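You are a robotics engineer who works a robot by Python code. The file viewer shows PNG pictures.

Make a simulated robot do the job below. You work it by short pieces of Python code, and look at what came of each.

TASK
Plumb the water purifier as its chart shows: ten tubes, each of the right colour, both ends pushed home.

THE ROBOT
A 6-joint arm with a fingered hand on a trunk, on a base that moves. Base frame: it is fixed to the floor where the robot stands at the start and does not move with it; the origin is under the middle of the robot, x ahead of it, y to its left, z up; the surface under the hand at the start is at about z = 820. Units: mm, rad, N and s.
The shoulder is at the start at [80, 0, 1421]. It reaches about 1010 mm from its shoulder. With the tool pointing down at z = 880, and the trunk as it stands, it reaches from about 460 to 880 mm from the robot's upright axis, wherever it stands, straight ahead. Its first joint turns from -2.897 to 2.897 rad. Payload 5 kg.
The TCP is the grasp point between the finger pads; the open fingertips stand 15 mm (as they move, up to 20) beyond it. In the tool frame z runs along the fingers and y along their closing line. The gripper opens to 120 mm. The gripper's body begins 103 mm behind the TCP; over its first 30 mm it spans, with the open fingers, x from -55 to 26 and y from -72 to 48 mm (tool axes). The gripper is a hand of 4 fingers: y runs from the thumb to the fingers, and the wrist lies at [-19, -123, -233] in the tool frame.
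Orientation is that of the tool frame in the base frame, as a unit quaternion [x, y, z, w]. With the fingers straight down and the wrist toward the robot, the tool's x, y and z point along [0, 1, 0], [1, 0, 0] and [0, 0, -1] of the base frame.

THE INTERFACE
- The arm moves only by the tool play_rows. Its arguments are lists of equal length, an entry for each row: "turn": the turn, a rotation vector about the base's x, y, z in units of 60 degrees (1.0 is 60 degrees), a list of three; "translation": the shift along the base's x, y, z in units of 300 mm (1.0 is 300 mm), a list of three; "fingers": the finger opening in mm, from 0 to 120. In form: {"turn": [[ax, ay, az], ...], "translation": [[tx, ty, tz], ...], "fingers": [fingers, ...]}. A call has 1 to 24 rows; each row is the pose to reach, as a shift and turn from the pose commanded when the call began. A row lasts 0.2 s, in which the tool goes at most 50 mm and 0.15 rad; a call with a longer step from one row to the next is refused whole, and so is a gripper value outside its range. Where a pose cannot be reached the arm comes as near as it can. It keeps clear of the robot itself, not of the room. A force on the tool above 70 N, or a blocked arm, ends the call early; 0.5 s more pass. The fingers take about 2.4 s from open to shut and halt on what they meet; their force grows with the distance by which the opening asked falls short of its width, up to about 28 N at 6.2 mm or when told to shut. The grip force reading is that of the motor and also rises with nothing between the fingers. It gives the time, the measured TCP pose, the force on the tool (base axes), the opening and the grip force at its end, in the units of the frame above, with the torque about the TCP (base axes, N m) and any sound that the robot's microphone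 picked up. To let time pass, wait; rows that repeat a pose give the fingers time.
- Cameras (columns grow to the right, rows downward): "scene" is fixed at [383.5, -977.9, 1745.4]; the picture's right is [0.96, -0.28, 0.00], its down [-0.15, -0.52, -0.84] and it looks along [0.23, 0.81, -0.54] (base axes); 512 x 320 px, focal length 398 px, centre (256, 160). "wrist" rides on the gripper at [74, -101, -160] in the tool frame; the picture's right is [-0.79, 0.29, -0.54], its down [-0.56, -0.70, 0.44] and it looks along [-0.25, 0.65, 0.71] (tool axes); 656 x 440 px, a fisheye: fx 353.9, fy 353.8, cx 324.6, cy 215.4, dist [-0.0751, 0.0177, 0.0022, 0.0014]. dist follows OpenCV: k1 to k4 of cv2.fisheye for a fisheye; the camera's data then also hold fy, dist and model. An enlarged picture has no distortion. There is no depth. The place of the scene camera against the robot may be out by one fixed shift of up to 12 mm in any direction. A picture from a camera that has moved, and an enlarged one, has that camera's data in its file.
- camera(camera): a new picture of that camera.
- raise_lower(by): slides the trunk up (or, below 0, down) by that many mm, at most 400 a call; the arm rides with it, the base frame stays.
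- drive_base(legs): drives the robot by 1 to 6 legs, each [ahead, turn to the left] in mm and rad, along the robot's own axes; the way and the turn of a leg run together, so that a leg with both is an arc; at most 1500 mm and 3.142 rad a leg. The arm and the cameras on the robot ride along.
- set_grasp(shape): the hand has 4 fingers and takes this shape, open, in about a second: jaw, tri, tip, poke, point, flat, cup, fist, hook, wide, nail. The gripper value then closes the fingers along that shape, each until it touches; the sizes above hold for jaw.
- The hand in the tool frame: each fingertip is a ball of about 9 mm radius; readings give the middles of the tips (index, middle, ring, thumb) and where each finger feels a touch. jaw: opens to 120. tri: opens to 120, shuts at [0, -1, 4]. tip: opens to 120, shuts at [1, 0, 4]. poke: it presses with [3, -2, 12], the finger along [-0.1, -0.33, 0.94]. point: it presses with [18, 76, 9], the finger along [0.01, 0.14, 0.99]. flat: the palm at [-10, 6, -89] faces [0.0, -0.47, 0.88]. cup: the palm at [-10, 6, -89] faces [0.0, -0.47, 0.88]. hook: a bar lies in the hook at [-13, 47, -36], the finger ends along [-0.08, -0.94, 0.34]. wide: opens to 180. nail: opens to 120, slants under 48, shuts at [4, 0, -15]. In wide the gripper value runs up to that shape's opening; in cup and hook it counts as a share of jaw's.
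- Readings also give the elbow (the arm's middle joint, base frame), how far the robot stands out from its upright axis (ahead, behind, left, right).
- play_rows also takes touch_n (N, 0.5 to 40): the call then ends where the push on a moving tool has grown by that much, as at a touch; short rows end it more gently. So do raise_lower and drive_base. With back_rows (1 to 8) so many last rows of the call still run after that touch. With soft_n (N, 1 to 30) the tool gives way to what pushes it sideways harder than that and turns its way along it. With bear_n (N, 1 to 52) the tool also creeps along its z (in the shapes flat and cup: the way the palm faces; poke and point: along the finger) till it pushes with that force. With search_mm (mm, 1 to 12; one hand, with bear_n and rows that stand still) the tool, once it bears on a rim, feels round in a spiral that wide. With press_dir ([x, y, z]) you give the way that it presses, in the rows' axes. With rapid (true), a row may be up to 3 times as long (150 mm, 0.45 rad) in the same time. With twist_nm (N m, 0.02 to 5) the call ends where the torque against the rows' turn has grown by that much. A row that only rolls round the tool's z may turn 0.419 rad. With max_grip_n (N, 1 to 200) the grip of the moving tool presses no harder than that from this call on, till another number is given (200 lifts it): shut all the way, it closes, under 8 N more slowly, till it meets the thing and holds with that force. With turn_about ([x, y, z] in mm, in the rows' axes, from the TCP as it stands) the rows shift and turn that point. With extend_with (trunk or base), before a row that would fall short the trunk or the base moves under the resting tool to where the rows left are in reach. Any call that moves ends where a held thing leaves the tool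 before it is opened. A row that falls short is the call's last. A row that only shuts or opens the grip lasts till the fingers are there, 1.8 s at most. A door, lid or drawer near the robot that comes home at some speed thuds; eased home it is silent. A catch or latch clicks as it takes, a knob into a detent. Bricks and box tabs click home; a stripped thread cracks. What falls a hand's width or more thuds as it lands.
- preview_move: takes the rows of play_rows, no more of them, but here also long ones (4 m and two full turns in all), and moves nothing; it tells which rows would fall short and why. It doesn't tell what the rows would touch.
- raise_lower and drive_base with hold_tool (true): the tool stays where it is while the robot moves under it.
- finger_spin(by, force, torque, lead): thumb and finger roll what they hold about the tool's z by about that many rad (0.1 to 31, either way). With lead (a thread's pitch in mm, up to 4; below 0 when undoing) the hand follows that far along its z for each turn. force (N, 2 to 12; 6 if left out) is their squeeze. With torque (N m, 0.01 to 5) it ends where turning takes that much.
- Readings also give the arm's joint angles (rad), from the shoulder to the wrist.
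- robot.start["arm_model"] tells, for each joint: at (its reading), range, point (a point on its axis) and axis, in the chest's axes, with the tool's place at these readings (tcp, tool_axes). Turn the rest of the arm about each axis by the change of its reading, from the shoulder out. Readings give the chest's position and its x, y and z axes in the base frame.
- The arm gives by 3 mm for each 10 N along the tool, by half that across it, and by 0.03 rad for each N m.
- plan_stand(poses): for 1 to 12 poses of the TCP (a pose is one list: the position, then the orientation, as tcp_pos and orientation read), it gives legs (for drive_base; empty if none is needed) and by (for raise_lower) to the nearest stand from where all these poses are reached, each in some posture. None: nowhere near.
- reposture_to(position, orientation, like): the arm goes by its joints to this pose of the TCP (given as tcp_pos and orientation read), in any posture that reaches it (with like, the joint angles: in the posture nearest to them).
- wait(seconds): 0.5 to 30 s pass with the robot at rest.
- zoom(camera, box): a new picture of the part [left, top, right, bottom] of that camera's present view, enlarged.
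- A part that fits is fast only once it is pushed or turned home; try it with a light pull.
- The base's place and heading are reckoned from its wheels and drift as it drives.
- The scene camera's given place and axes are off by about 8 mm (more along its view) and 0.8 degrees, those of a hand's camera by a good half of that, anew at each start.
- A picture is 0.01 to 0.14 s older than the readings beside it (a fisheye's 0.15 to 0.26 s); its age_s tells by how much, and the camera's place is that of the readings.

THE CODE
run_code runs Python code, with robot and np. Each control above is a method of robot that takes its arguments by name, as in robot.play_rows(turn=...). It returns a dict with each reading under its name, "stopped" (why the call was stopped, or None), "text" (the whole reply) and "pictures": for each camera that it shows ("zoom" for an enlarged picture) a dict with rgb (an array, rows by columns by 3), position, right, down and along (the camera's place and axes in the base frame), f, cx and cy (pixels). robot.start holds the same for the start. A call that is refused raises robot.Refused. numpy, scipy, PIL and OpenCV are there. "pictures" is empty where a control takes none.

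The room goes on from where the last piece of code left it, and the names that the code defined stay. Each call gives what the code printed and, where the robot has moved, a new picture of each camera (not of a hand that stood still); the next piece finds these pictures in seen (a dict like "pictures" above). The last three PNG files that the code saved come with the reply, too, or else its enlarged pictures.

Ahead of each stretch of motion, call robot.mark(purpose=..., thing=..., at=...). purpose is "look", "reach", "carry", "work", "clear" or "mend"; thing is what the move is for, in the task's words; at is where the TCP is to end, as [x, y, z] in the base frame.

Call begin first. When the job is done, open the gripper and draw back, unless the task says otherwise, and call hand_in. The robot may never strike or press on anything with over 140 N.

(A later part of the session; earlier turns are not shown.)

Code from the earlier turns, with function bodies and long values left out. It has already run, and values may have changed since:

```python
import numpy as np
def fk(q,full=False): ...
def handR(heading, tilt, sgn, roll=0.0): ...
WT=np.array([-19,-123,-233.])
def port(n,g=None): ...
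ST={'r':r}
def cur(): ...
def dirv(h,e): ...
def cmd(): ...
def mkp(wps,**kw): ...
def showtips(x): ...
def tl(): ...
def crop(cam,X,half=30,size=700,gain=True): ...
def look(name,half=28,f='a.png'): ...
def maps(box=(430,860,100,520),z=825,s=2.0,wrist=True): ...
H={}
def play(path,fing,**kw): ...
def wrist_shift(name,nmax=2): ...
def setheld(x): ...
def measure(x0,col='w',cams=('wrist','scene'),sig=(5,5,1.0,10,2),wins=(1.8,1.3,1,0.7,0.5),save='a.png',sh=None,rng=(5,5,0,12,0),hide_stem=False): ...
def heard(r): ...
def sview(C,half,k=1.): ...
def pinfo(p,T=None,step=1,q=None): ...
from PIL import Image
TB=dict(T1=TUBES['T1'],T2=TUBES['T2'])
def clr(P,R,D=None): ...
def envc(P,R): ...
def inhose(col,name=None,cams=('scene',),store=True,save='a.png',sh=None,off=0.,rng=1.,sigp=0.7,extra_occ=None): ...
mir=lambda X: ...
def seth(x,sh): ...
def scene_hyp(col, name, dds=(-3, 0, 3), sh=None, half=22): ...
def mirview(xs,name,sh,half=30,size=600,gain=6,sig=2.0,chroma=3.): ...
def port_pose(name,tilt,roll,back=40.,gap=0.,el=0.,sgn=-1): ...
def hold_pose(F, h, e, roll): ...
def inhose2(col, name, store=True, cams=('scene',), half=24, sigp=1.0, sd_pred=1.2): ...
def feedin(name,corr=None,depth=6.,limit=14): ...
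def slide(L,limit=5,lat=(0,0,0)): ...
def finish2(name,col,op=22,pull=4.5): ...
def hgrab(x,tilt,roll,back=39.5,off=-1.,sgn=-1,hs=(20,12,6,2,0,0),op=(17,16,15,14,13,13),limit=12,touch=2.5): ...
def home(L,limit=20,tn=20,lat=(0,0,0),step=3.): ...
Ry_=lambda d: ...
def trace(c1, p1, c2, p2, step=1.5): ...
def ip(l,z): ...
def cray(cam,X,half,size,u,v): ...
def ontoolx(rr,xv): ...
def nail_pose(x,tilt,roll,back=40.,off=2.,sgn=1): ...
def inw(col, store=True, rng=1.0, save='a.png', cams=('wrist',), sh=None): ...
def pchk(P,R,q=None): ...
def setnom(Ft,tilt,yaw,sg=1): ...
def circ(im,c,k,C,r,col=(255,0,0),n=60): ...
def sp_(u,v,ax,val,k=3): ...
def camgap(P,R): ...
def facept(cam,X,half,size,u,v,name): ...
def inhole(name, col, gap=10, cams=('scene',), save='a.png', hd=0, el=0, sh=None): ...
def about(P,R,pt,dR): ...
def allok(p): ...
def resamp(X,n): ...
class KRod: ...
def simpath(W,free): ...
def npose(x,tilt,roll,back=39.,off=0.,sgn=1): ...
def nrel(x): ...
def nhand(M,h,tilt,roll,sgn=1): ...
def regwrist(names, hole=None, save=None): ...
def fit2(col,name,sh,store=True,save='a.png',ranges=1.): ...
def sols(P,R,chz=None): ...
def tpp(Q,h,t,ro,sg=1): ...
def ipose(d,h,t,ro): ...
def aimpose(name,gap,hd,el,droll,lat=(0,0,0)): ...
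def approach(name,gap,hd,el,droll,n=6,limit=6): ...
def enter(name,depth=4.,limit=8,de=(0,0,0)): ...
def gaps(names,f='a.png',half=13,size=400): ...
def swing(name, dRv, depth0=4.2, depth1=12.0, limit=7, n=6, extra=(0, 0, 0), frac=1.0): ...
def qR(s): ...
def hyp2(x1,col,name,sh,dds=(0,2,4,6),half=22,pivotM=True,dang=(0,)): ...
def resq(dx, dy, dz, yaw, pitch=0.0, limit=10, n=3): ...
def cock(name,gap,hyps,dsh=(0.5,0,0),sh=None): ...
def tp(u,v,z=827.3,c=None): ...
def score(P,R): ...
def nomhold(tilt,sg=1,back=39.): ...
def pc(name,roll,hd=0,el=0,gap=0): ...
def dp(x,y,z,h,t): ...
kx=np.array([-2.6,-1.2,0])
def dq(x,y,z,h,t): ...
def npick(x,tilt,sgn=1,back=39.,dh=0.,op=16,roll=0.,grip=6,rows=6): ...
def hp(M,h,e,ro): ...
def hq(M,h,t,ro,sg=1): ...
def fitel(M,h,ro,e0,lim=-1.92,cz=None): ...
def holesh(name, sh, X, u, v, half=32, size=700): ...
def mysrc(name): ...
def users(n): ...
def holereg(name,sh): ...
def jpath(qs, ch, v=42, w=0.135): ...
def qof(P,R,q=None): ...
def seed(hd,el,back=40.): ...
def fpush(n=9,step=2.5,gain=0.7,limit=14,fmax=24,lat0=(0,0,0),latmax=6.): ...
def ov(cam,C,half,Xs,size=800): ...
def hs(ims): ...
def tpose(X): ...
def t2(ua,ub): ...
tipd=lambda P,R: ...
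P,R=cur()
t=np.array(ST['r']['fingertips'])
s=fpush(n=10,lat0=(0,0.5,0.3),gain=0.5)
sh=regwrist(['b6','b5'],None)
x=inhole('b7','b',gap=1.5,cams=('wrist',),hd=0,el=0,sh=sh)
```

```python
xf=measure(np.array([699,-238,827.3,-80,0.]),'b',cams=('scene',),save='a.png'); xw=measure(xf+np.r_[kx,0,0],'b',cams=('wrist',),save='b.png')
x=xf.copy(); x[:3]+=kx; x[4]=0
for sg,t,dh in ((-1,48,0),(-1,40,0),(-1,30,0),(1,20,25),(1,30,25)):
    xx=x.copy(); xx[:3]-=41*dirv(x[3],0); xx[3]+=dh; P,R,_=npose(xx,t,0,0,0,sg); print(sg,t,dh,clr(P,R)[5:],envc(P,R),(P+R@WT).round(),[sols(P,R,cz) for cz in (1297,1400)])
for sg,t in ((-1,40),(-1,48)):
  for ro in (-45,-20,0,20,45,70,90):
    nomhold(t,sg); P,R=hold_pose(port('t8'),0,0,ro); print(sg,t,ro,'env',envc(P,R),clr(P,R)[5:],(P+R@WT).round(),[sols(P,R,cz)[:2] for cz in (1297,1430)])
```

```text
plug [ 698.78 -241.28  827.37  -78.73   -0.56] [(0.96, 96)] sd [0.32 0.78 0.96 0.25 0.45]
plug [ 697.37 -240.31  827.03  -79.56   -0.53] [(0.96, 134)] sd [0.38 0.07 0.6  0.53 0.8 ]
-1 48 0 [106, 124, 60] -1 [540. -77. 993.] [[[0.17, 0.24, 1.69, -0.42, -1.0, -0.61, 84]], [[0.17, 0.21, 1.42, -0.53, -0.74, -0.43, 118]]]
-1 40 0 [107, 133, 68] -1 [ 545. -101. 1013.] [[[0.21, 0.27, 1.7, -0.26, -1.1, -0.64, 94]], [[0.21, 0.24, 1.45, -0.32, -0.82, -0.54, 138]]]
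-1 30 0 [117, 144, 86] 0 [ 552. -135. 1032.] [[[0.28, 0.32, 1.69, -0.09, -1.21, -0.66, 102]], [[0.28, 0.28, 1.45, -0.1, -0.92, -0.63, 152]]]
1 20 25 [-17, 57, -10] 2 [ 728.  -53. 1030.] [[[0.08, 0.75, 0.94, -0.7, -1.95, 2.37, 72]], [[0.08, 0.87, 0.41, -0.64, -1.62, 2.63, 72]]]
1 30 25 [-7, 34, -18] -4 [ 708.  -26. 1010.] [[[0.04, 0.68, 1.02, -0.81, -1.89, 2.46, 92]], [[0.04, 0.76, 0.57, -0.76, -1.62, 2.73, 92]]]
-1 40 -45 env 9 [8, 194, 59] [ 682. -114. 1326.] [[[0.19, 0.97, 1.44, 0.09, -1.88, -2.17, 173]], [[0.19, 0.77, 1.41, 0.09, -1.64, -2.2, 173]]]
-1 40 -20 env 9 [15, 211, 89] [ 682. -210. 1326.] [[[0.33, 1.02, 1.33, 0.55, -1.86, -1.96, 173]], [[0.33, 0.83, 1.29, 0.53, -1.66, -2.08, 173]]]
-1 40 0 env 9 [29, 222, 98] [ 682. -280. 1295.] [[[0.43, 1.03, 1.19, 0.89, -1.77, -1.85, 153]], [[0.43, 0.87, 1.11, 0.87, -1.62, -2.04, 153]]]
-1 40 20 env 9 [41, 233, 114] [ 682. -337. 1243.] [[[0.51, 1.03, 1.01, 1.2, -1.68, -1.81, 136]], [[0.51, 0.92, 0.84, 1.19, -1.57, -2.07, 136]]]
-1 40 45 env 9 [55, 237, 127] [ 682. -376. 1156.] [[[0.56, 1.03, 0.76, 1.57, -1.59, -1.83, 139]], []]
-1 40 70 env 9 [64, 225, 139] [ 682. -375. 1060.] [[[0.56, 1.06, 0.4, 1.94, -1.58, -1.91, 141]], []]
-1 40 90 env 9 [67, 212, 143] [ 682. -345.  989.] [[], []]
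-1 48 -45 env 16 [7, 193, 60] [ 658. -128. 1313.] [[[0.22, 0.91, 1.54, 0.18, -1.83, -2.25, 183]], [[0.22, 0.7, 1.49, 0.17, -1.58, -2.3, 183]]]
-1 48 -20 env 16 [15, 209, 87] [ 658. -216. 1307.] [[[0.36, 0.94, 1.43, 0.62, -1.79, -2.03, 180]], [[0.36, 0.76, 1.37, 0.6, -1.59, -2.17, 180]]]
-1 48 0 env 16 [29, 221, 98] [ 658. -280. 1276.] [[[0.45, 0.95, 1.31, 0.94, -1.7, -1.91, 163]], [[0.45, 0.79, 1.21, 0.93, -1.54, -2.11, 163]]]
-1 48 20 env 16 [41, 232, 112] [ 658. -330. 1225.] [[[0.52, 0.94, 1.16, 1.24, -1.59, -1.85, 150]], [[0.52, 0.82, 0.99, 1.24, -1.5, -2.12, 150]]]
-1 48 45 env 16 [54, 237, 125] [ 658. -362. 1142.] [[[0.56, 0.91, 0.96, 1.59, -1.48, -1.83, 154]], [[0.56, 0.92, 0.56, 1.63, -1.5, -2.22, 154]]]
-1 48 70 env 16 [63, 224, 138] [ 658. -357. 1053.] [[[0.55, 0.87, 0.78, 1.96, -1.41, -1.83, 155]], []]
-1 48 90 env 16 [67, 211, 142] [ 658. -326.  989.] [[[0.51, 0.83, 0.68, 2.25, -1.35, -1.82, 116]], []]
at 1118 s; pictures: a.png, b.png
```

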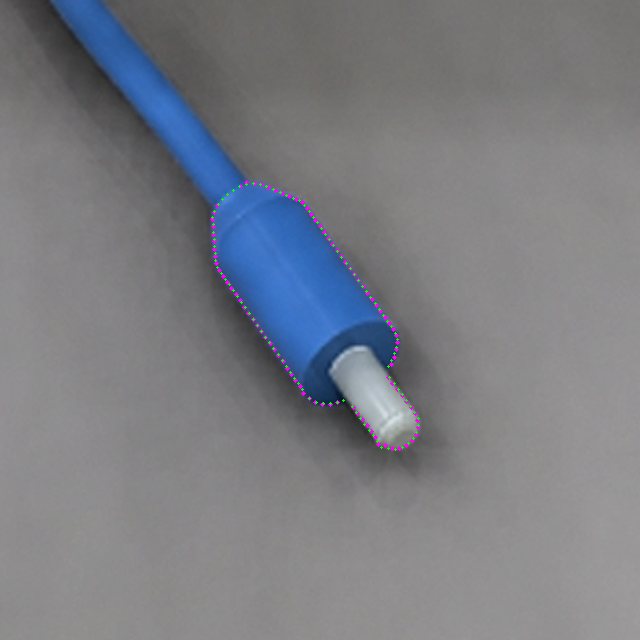

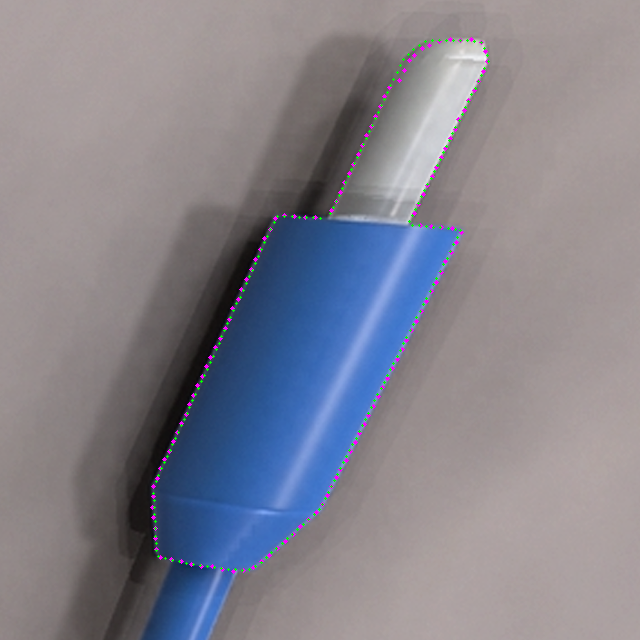

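```python
T7t=np.array([(847,-83,910),(817,-83,910),(770,-81,906),(720,-73,898),(680,-58,888),(653,-43,880),(632,-50,872),(625,-68,865),(640,-90,858),(652,-135,846),(668,-150,840),(680,-175,832),(692,-205,827),(698,-240,827)],float)
TT=dict(T4=TB['T4'],T5=TB['T5'],T6=TB['T6'],T7=T7t)
x=xw.copy(); x[2]=827.3; x[4]=0; xp=x.copy()
Pp,Rp,_=npose(x,46,0,41,0,-1)
P0,R0=cmd(); ch=np.array(ST['r']['chest position']); q0=np.array(ST['r']['joint angles'])
p1=[(P0-R0[:,2]*14+[-4,0,0],R0),(P0-R0[:,2]*40+[-14,0,2],R0)]
qa=qof(*p1[-1]); qb=qof(np.array([735,-175,935.]),handR(5,22,1,62),qa); qd=qof(Pp+[0,0,70],Rp,np.array([0.17,0.24,0,1.69,-0.42,-1.0,-0.61])); qe=qof(Pp+[0,0,32],Rp,qd)
qc=(qb+qd)/2; a_=fk(qc); print(a_[0]+ch); qc=qof(np.array([690,-205,945.]),a_[1],qc)
p2=jpath([qa,qb,qc,qd,qe],ch); p=p1+p2; print(len(p),allok(p)); pinfo(p,TT,2)
```

```text
[ 722.3  -166.06  856.98]
26 True
0  [793. -81. 903.] [ 0.38  0.88  0.87  0.65 -1.75  1.74] arm 80 env 30 T7 2
2  [ 757. -140.  923.] [ 0.46  0.82  1.07  0.61 -1.86  1.64] arm 123 env 46 
4  [ 732. -178.  937.] [ 0.5   0.77  1.25  0.51 -1.9   1.43] arm 158 env 79 
6  [ 723. -185.  945.] [ 0.5   0.74  1.37  0.42 -1.89  1.22] arm 160 env 95 
8  [ 715. -190.  953.] [ 0.48  0.71  1.47  0.35 -1.88  0.99] arm 154 env 111 
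10  [ 707. -194.  957.] [ 0.46  0.68  1.56  0.27 -1.85  0.76] arm 148 env 115 
12  [ 699. -200.  954.] [ 0.44  0.65  1.64  0.19 -1.82  0.53] arm 142 env 119 
14  [ 687. -207.  940.] [ 0.41  0.6   1.69  0.1  -1.78  0.29] arm 136 env 122 
16  [ 682. -208.  925.] [ 0.37  0.56  1.73  0.   -1.72  0.06] arm 131 env 108 
18  [ 682. -207.  914.] [ 0.32  0.51  1.76 -0.09 -1.64 -0.15] arm 129 env 97 
20  [ 685. -206.  907.] [ 0.26  0.47  1.78 -0.17 -1.55 -0.35] arm 125 env 88 
22  [ 689. -205.  902.] [ 0.21  0.41  1.8  -0.27 -1.42 -0.54] arm 123 env 81 
24  [ 694. -208.  893.] [ 0.17  0.32  1.82 -0.36 -1.22 -0.67] arm 116 env 70 
25  [ 694. -208.  855.] [ 0.17  0.28  1.75 -0.38 -1.11 -0.63] arm 101 env 31 T7 21
at 1118 s; pictures: none, as the robot has not moved
```

```python
robot.mark(purpose='reach',thing='free end of the LAMP OUT tube',at=Pp.round().tolist())
r=play(p[:8],22); print(r['stopped'],r['wrist_force'])
r=play(p[8:]+p[-1:],15); print(r['stopped'],r['wrist_force'],heard(r)); tl()
xs=measure(xf,'b',cams=('scene',),save=None)
xw2=measure(xp,'b',cams=('wrist',)); showtips(xp)
Image.fromarray(sview((690,-200,840),70)).save('b.png')
```

```text
None [0.2, -0.4, 0.6]
None [0.0, -0.1, -0.2] []
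   idx [5.0, 17.0, -14.2] thb [2.9, -16.4, -15.8] touch None None gap 14.3 grip 0.1
plug [ 698.73 -241.24  827.44  -78.96   -0.12] [(0.97, 97)] sd [0.32 0.78 0.96 0.26 0.46]
plug [ 696.91 -240.96  828.07  -78.85   -0.23] [(0.92, 88)] sd [1.13 1.42 0.7  0.32 0.28]
  tips (fwd,left,up) [-47.35  19.89  35.61 -46.98 -13.49  38.41] touch [None, None]
at 1124 s; pictures: scene, wrist, a.png, b.png
```

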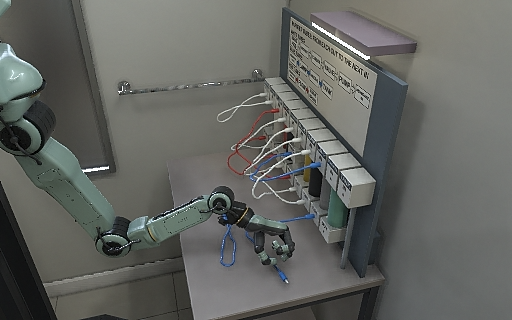

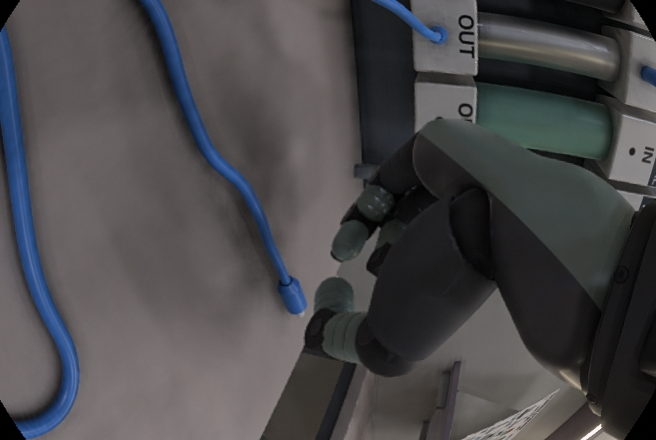

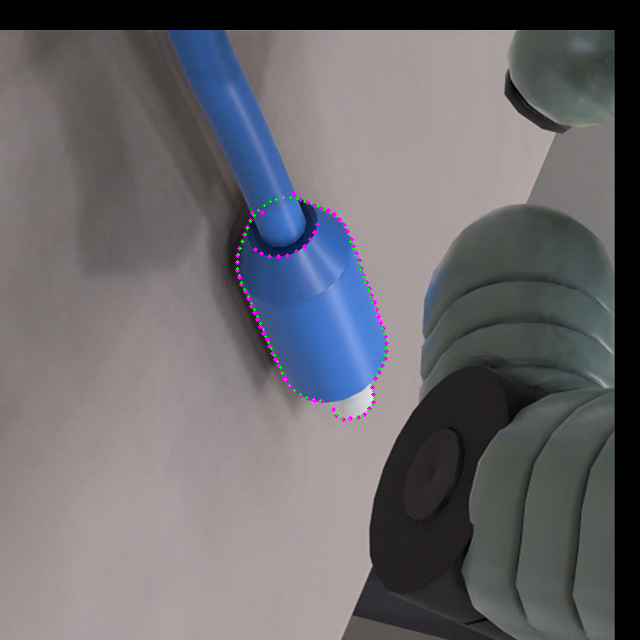

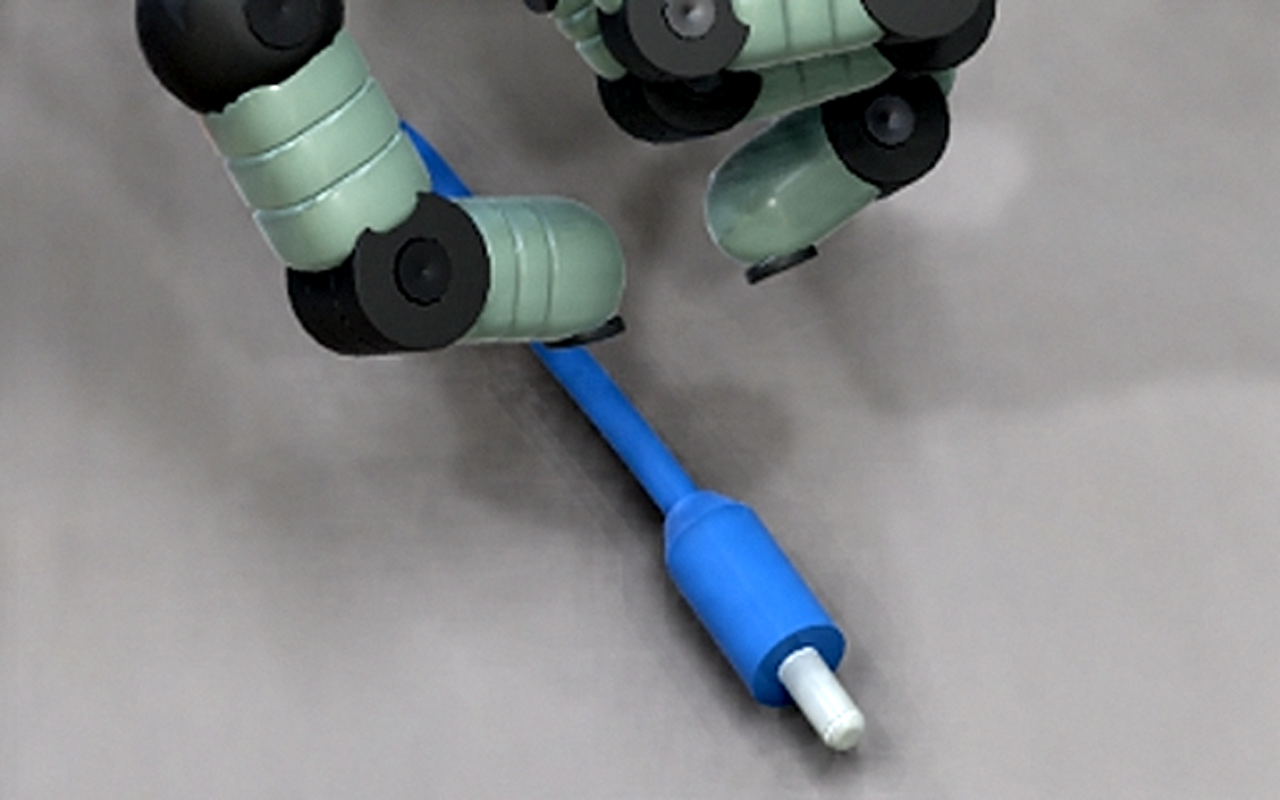

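```python
x=xw2.copy(); x[2]=827.3; x[4]=0; x[:2]=(x[:2]+xp[:2])/2
npick(x,46,-1,back=36.5,op=15)
xs=measure(xf,'b',cams=('scene',),save=None)
Image.fromarray(sview((695,-215,835),55)).save('b.png')
```

```text
down stopped in row 5: [-0.2, 1.0, 0.6]
  tips (fwd,left,up) [-41.98  18.59   2.99 -42.06 -14.11   4.52] touch [array([-38.6 ,  13.19,  -6.96]), None]
   idx [4.7, 8.6, -14.2] thb [3.0, -10.5, -16.9] touch [10.9, 3.2, -5.0] None gap 0.2 grip 6.1
  tips (fwd,left,up) [-41.46  11.7    1.91 -42.27  -7.39   5.01] touch [array([-39.27,   6.3 ,  -8.97]), None]
 tips apart 19.4 [1.0, 0.2, 2.6]
  pocket: 36.8 behind, 0.8 to +y, -0.1 above; tilt 45 yaw 0
plug [ 701.81 -241.64  827.5   -80.17   -0.87] [(0.98, 96)] sd [0.32 0.78 0.96 0.25 0.46]
at 1128 s; pictures: scene, wrist, b.png
```

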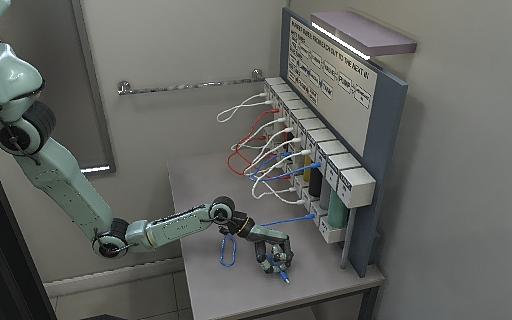

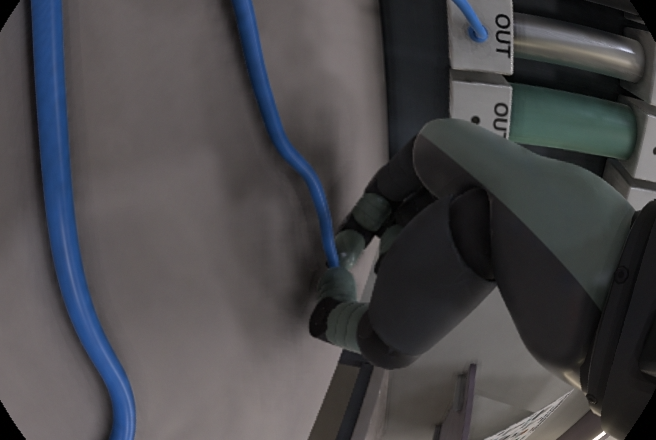

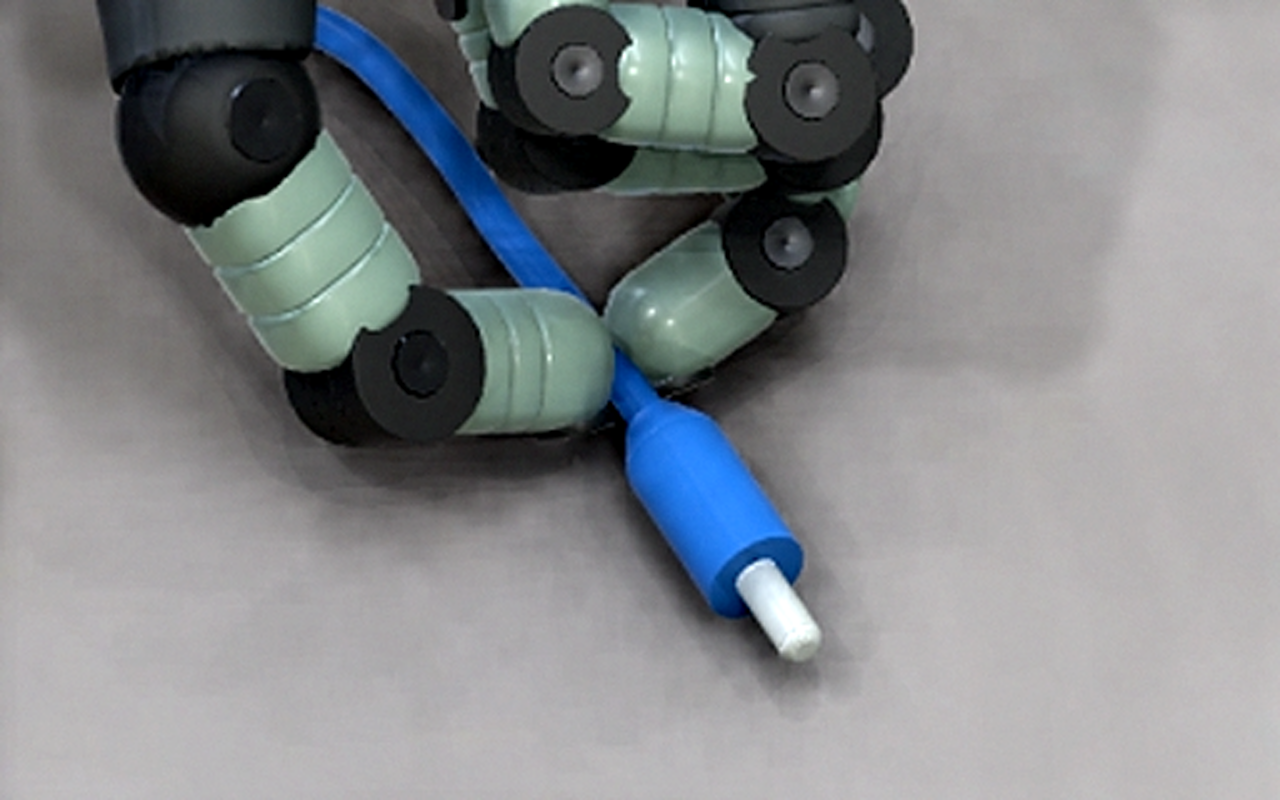

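```python
xk=xs.copy(); xk[:3]+=x[:3]-xf[:3]; xk[4]=0; xk[2]=827.3; setheld(xk); print(H['Ft'],H['at'])
robot.mark(purpose='carry',thing='blue tube end to MINERAL IN',at=[770,-160,1105])
P0,R0=cmd(); p0=[(P0+[0,0,z],R0) for z in (5,13,22)]
tgt=port('t8')-dirv(0,10)*(14+30+37)
wp=[hp((700,-203,900),-70,8,0),hp((728,-200,995),-38,14,0),hp((752,-175,1068),-10,13,0),hp(tgt+[0,0,3],0,10,0)]
p=p0+mkp(wp,v=30,w=0.115,start=p0[-1]); print(len(p),allok(p)); pinfo(p,dict(T4=TB['T4'],T6=TB['T6']),2); assert allok(p)
r=play(p+p[-1:],0,max_grip_n=6); tl(); print(r['stopped'],r['wrist_force'],heard(r))
Image.fromarray(sview((760,-150,1030),200)).save('b.png')
```

```text
[-23.7   -0.03  17.39] [-0.7  -0.02  0.71]
18 True
0  [ 695. -212.  828.] [ 0.18  0.26  1.69 -0.37 -1.04 -0.62] arm 91 env 4 
2  [ 695. -212.  845.] [ 0.18  0.27  1.73 -0.36 -1.09 -0.64] arm 97 env 21 
4  [ 700. -212.  872.] [ 0.19  0.27  1.79 -0.31 -1.07 -0.78] arm 105 env 47 
6  [ 712. -209.  916.] [ 0.24  0.27  1.87 -0.1  -1.06 -1.07] arm 120 env 90 
8  [ 724. -207.  954.] [ 0.32  0.31  1.92  0.19 -1.11 -1.36] arm 131 env 97 
10  [ 737. -203.  991.] [ 0.4   0.38  1.91  0.46 -1.22 -1.6 ] arm 137 env 96 
12  [ 748. -191. 1025.] [ 0.46  0.49  1.85  0.69 -1.38 -1.76] arm 139 env 84 
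14  [ 760. -177. 1058.] [ 0.5   0.61  1.73  0.88 -1.53 -1.87] arm 142 env 78 
16  [ 775. -160. 1090.] [ 0.5   0.76  1.57  1.   -1.66 -1.94] arm 166 env 66 
17  [ 778. -157. 1096.] [ 0.5   0.79  1.54  1.02 -1.68 -1.95] arm 172 env 64 
   idx [4.7, 8.6, -14.2] thb [3.0, -10.5, -16.9] touch None None gap 0.2 grip 3.0
None [0.0, 0.0, -0.1] []
at 1133 s; pictures: scene, wrist, b.png
```

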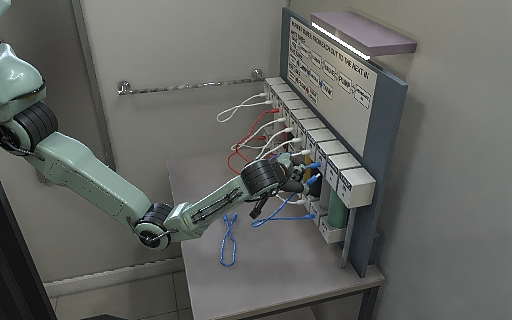

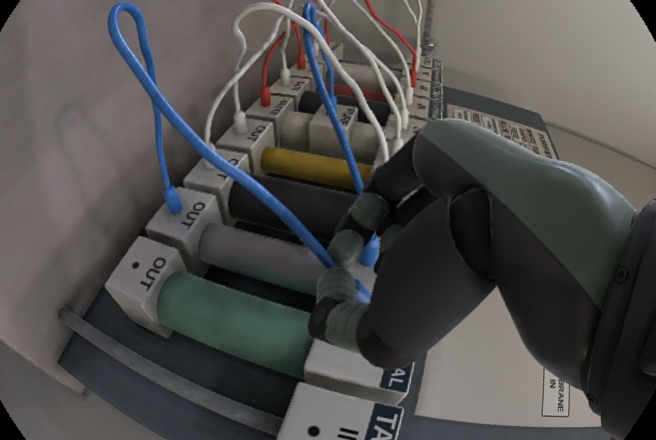

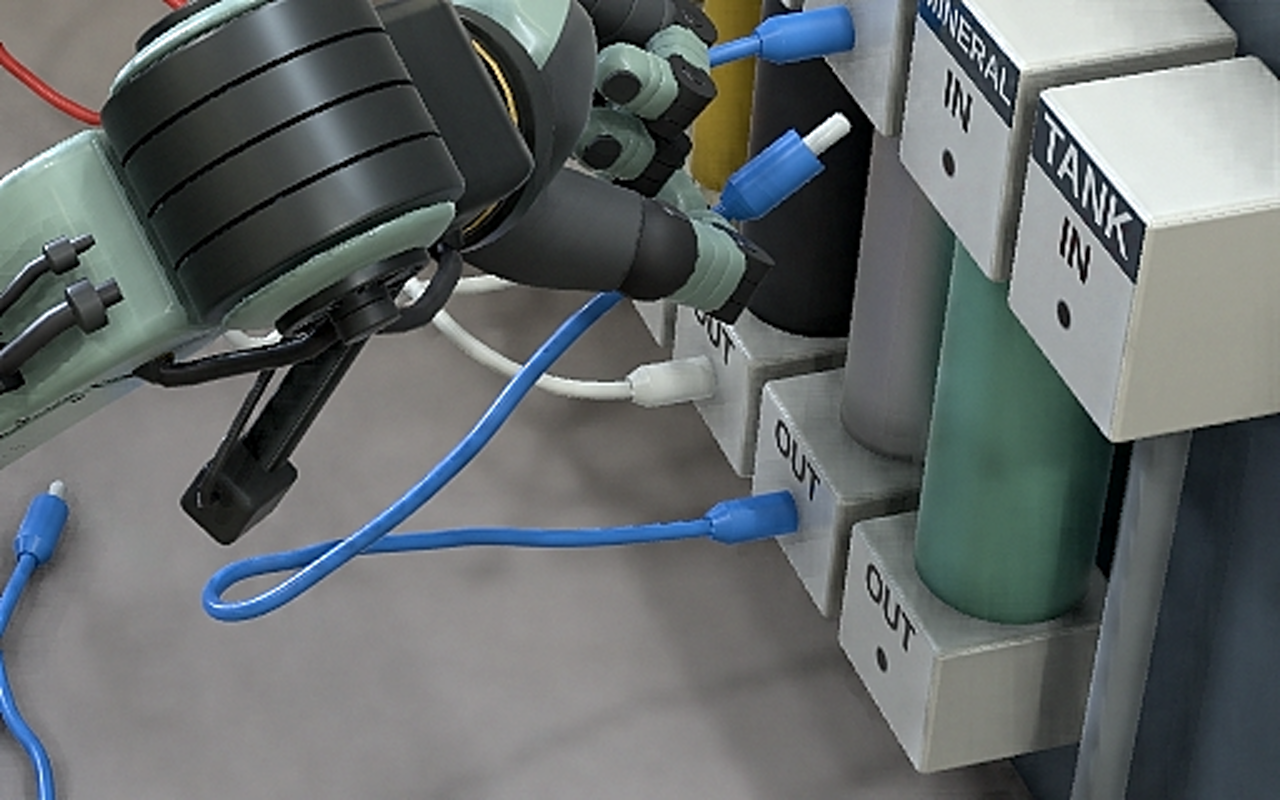

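```python
sh,n_=wrist_shift('t8',2); print(sh,n_)
sh_b=regwrist(['b7','b6'],'t9'); print(sh_b)
P,R=cur(); a=dirv(0,36); m=np.array(ST['r']['fingertips'])[[0,3]].mean(0); H['at']=R.T@a; H['Ft']=m+41*H['at']
x,q=inhose('b','t8',cams=('scene',),sh=sh,off=-1.5,rng=1.3)
```

```text
[ 0.   -0.87  2.08] 1
   b7 (0.92, 88) [ 1.59 -0.66  1.1 ] [-0.87  1.25]
   b6 (0.5, 90) [ 1.89 -0.93  0.8 ] [-1.23 -0.03]
   hole [ 0.   -0.45 -0.1 ] 0.25695754142622756 0.3763788789507665
[ 2.65  0.08 -0.08]
held [ 800.35 -162.6  1126.34    2.57   34.84] [(0.99, 110)] sd [0.45 1.   0.8  1.27 1.02] sh [ 0.   -0.87  2.08] back 44.0 res [-0.7  4.2 -1.9] tilt 21 yaw 0.8 ('tip-port', array([-36.7 ,  -2.36,  24.12]))
at 1133 s; pictures: a.png
```

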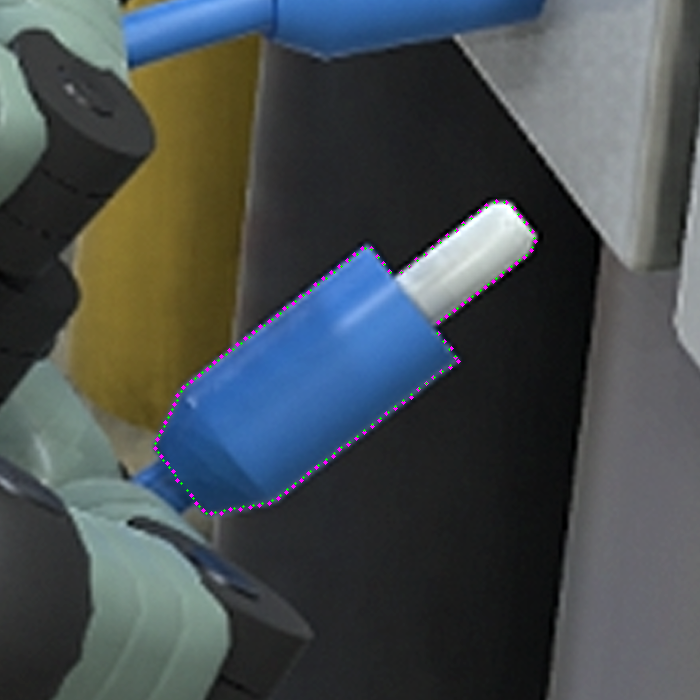

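```python
P1,R1=aimpose('t8',14,0,16,0); print(pchk(P1,R1),np.degrees(np.arcsin(R1[0,2])))
approach('t8',14,0,16,0,n=7)
sh,n_=wrist_shift('t8',2); print(sh,n_); sh_b=regwrist(['b7','b6'],'t9'); print(sh_b)
x,q=inhose('b','t8',cams=('scene',),sh=sh,off=-1.5,rng=1.3)
Image.fromarray(crop('wrist',x[:3]-15*dirv(x[3],x[4]),50,800)).save('b.png')
```

```text
[ 791. -153. 1085.] tubes [477, 324, 450, 171, 320, 21, 203, 87] env 31  [ 0.44  0.97  1.28  0.88 -1.83 -1.78] D 645 36.61639120022565
 path ok True cam 203.6 tubes [478, 325, 450, 172, 320, 21, 202, 88]
   idx [4.7, 8.6, -14.2] thb [3.0, -10.5, -16.9] touch None None gap 0.2 grip 2.4
None [-0.5, 0.6, -0.6] []
[ 0.   -0.49 -0.12] 1
   b7 (0.93, 89) [ 0.53 -0.82 -0.23] [-0.76  1.36]
   b6 (0.63, 89) [ 0.86 -1.36 -0.61] [-1.37  0.49]
[ 1.8   0.1  -1.81]
held [ 827.28 -146.37 1092.08   14.35    2.91] [(0.83, 99)] sd [0.41 0.81 0.65 0.4  0.4 ] sh [ 0.   -0.49 -0.12] back 50.4 res [ 0.1  3.1 -1.4] tilt 33 yaw 14.9 ('tip-port', array([ -7.73,  16.77, -17.32]))
at 1135 s; pictures: scene, wrist, a.png, b.png
```

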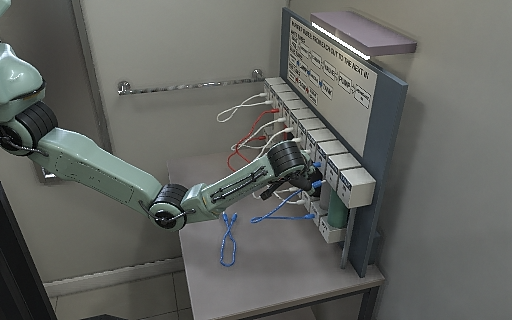

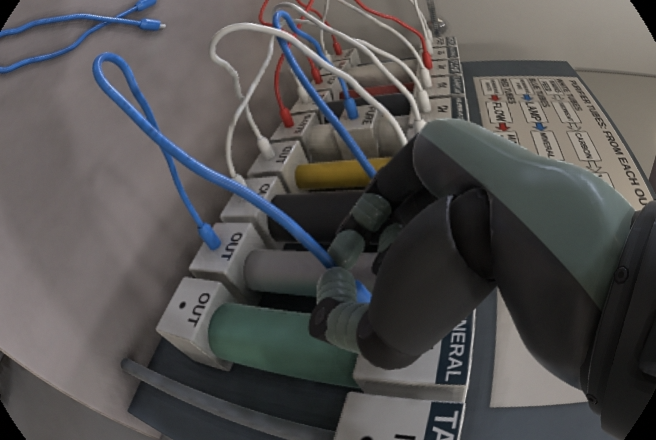

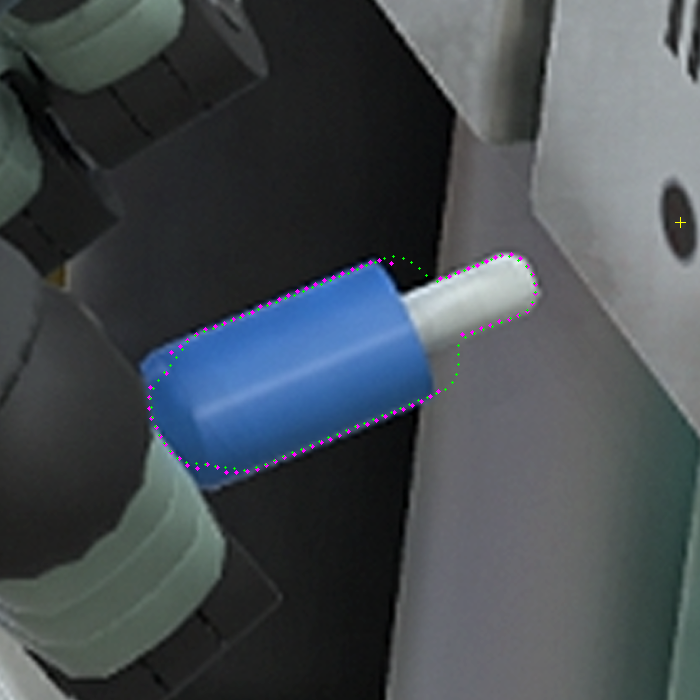

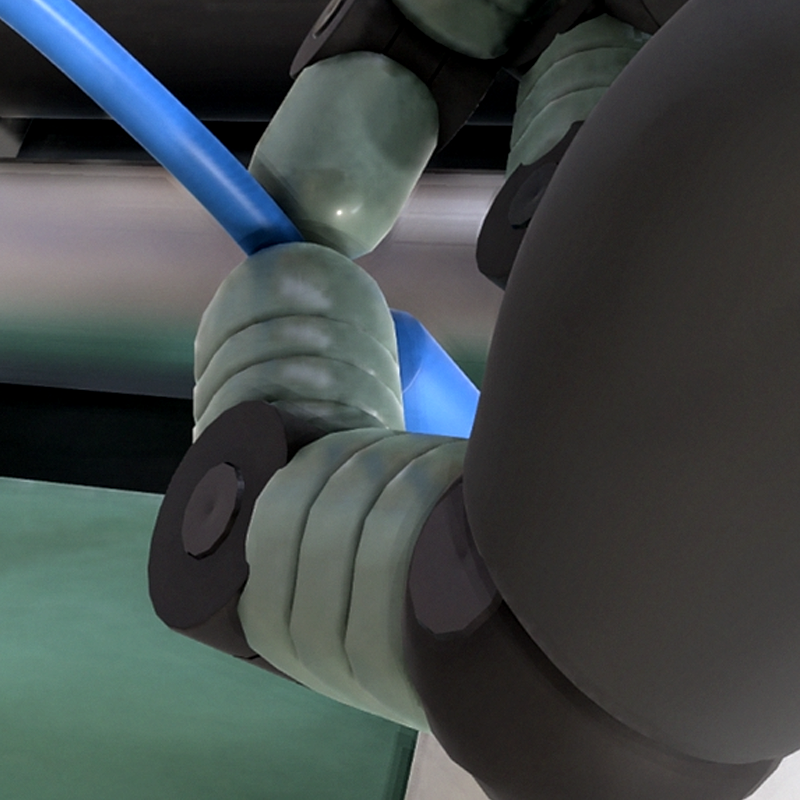

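```python
P,R=cur(); a=dirv(1,16); m=np.array(ST['r']['fingertips'])[[0,3]].mean(0); H['at']=R.T@a; H['Ft']=m+43*H['at']
sh=np.array([1.0,-0.6,-0.4])
x,q=inhose('b','t8',cams=('scene',),sh=sh,off=-1.5,rng=0.5,save='b.png')
o=hyp2(x,'b','t8',sh,dds=(-2,0,2,4,6,8))
```

```text
held [ 819.63 -158.75 1101.54   -0.41   16.97] [(0.85, 101)] sd [0.43 0.88 0.71 0.94 0.82] sh [ 1.  -0.6 -0.4] back 42.5 res [-0.4  2.6 -1.2] tilt 20 yaw 0.4 ('tip-port', array([-15.54,   0.89,  -4.53]))
-2 0 [ 818.9  -160.19 1102.72   -0.33   17.06] (0.86, 100) back 42.1 res [-0.5  4.4 -1.4] tip-port [-16.28  -0.54  -3.34]
0 0 [ 819.63 -158.74 1101.55   -0.34   17.04] (0.85, 101) back 42.5 res [-0.9  2.9 -2.6] tip-port [-15.54   0.91  -4.51]
2 0 [ 820.37 -157.29 1100.38   -0.39   16.99] (0.85, 101) back 42.8 res [-1.4  1.4 -3.8] tip-port [-14.8    2.35  -5.69]
4 0 [ 821.11 -155.84 1099.23   -0.39   17.  ] (0.85, 101) back 43.2 res [-1.9 -0.  -5.1] tip-port [-14.06   3.8   -6.84]
6 0 [ 821.85 -154.39 1098.07   -0.38   17.01] (0.84, 102) back 43.5 res [-2.3 -1.4 -6.3] tip-port [-13.32   5.26  -8.  ]
8 0 [ 822.59 -152.94 1096.91   -0.39   17.  ] (0.84, 102) back 43.9 res [-2.8 -2.9 -7.6] tip-port [-12.58   6.7   -9.16]
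at 1135 s; pictures: b.png, a.png
```

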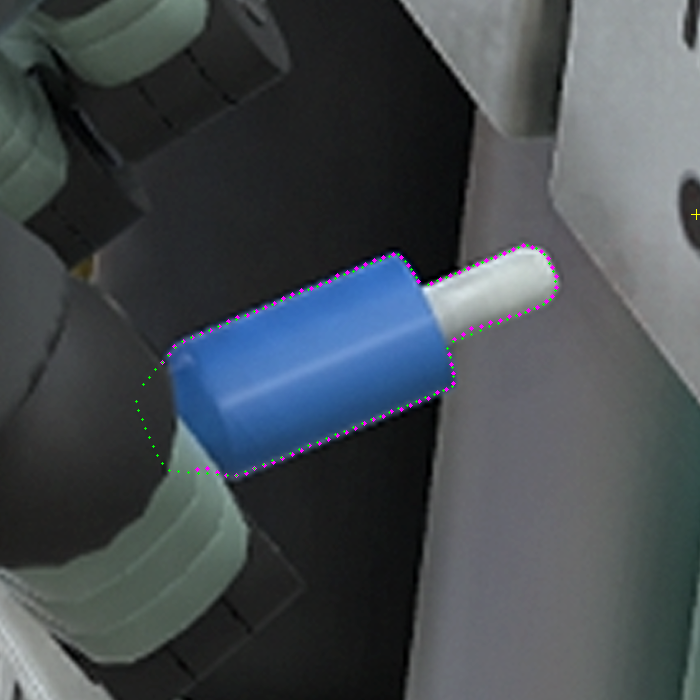

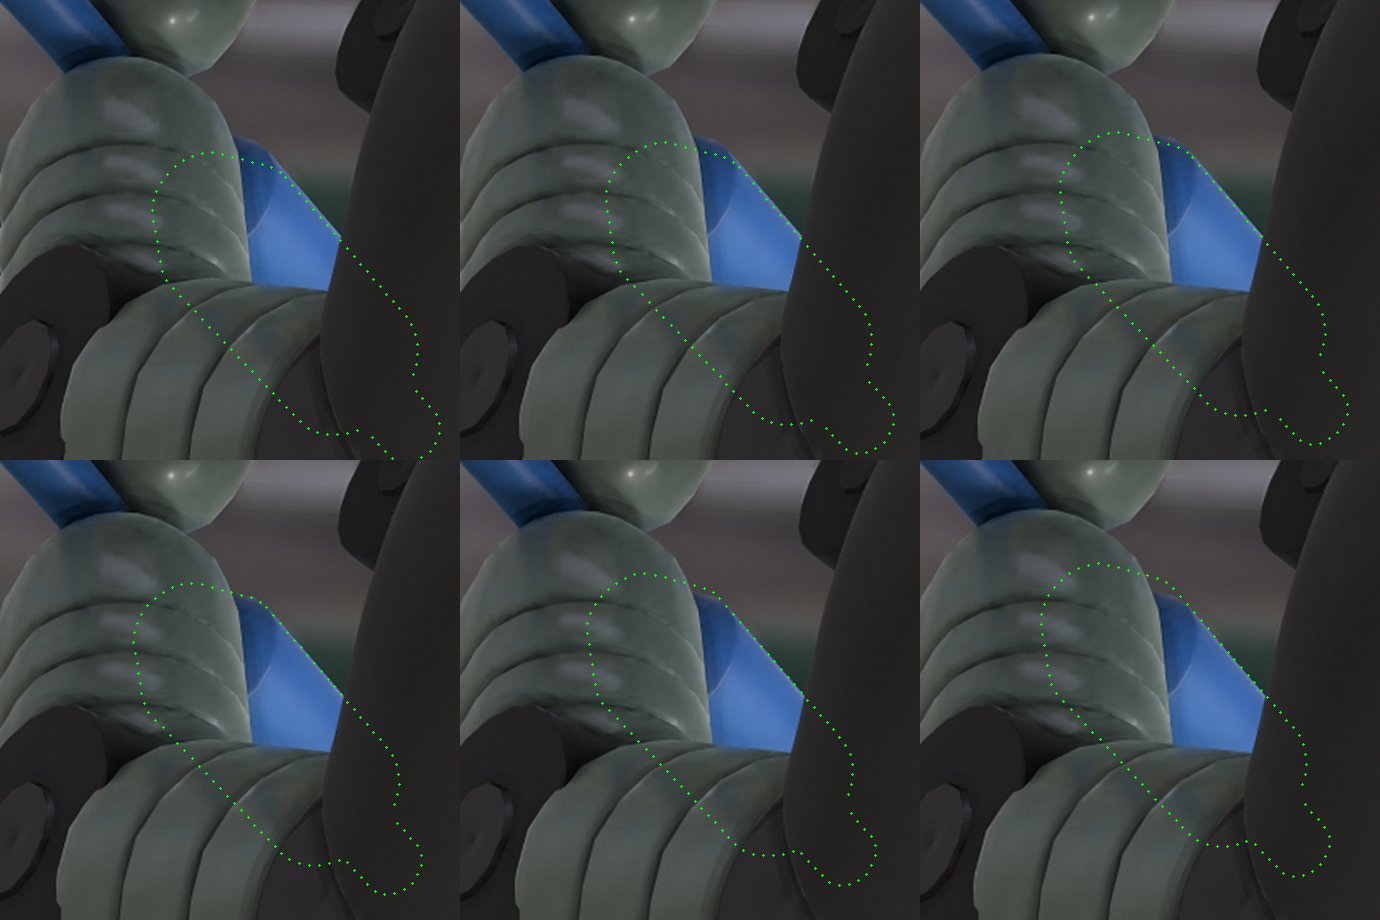

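```python
x=o[2]*0.25+o[3]*0.75; seth(x,sh)
robot.mark(purpose='work',thing='blue tube end into MINERAL IN',at=[820,-158,1100])
P1,R1=aimpose('t8',3.2,0,15,0); print(pchk(P1,R1),np.degrees(np.arcsin(R1[0,2])))
approach('t8',3.2,0,15,0,n=5)
Hs=dict(H); x,sh_=inhose2('b','t8',store=False); look('t8',20,'b.png')
```

```text
[ 801. -157. 1089.] tubes [480, 327, 454, 173, 324, 23, 209, 95] env 19  [ 0.43  1.03  1.18  0.87 -1.83 -1.79] D 663 34.61990396715471
 path ok True cam 189.5 tubes [482, 329, 455, 175, 325, 25, 209, 96]
   idx [4.7, 8.6, -14.2] thb [3.0, -10.5, -16.9] touch None None gap 0.2 grip 2.5
None [0.2, -0.8, 0.4] []
pred [ 830.46 -159.12 1105.97    0.2    14.93] 
fit  [ 831.29 -160.15 1105.45    1.07   14.31] [(0.79, 100)] sd [0.47 0.87 0.69 0.98 0.85] sh [ 0.   -0.59  2.54] tip-port [-3.71 -0.17 -1.24]
at 1136 s; pictures: scene, wrist, a.png, b.png
```

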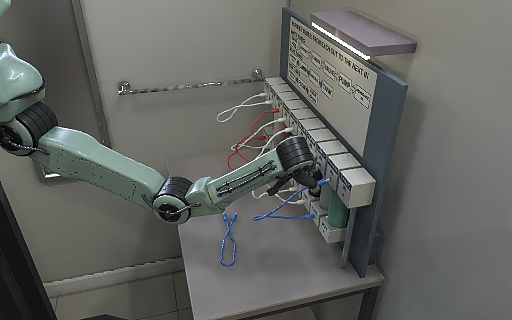

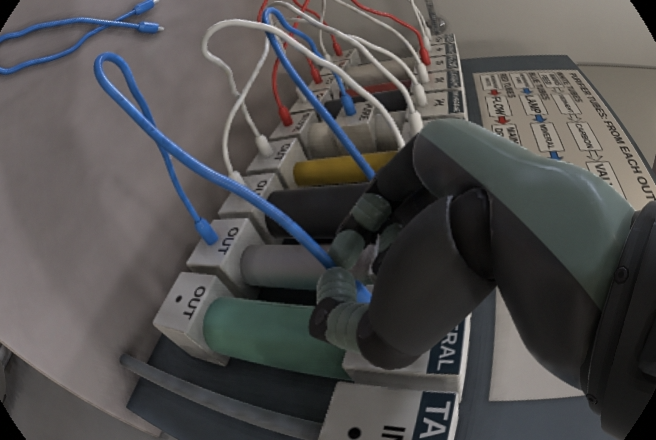

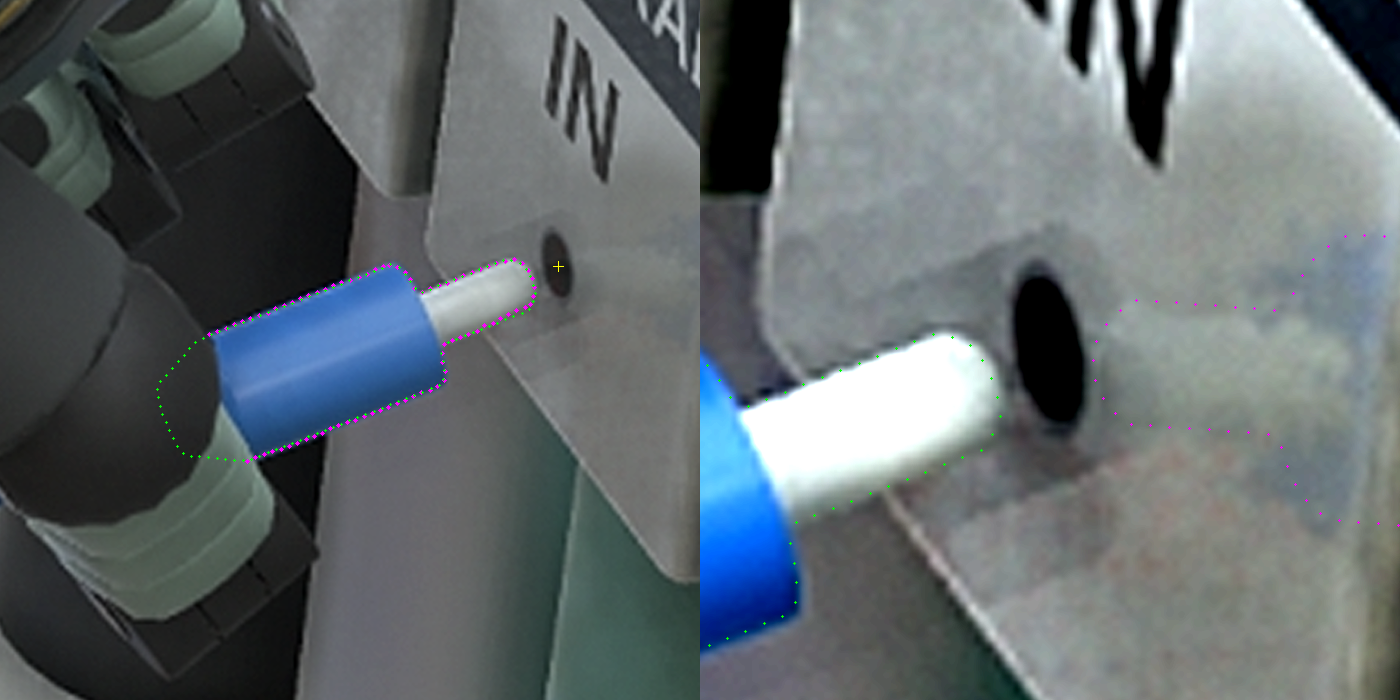

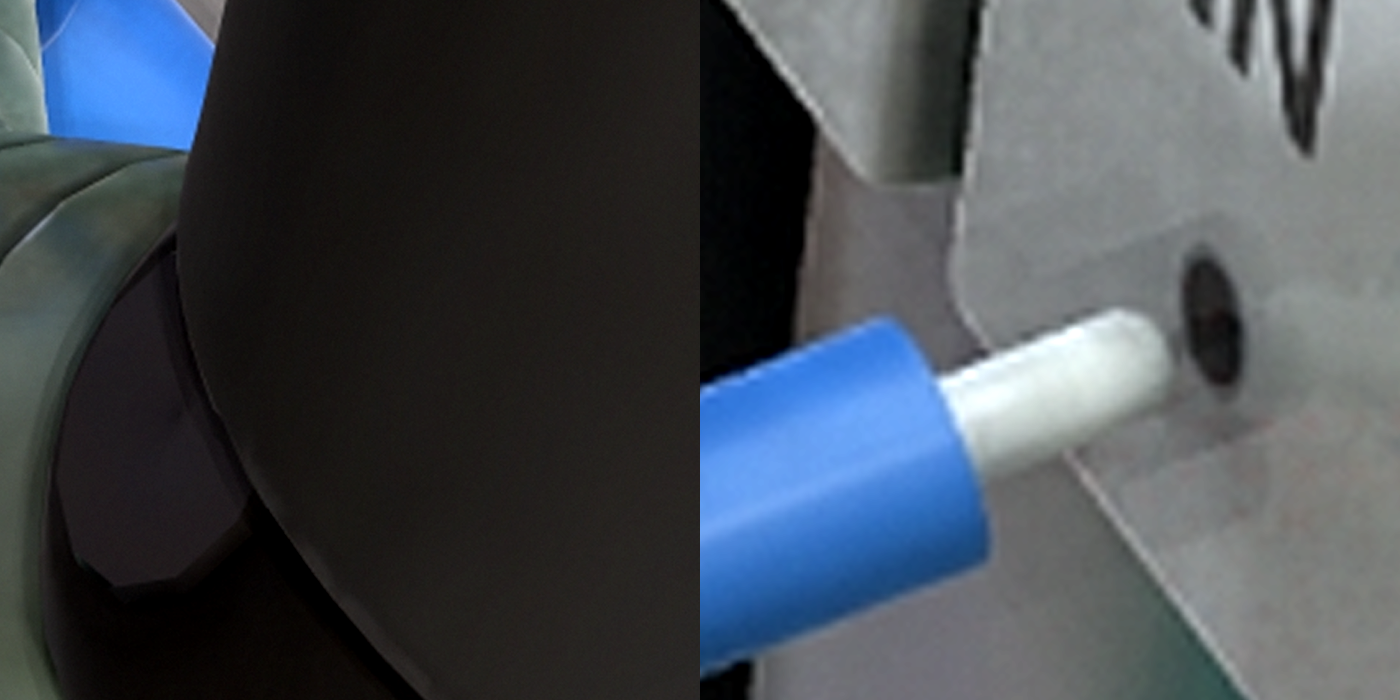

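```python
seth(x,sh_)
enter('t8',3.8,limit=7,de=(-0.2,-0.35,0.3))
x=inhole('t8','b',gap=10,cams=('scene',),hd=1,el=13); look('t8',22,'b.png')
```

```text
idx [4.7, 8.6, -14.2] thb [3.0, -10.5, -16.9] touch None None gap 0.2 grip 7.1
None [-4.3, 0.2, -0.6] []
in hole [ 837.3  -159.66 1106.64   -1.5    16.14] [(0.64, 78)] sd [0.62 0.64 0.44 2.93 2.54] gap 11.1
at 1137 s; pictures: scene, wrist, a.png, b.png
```

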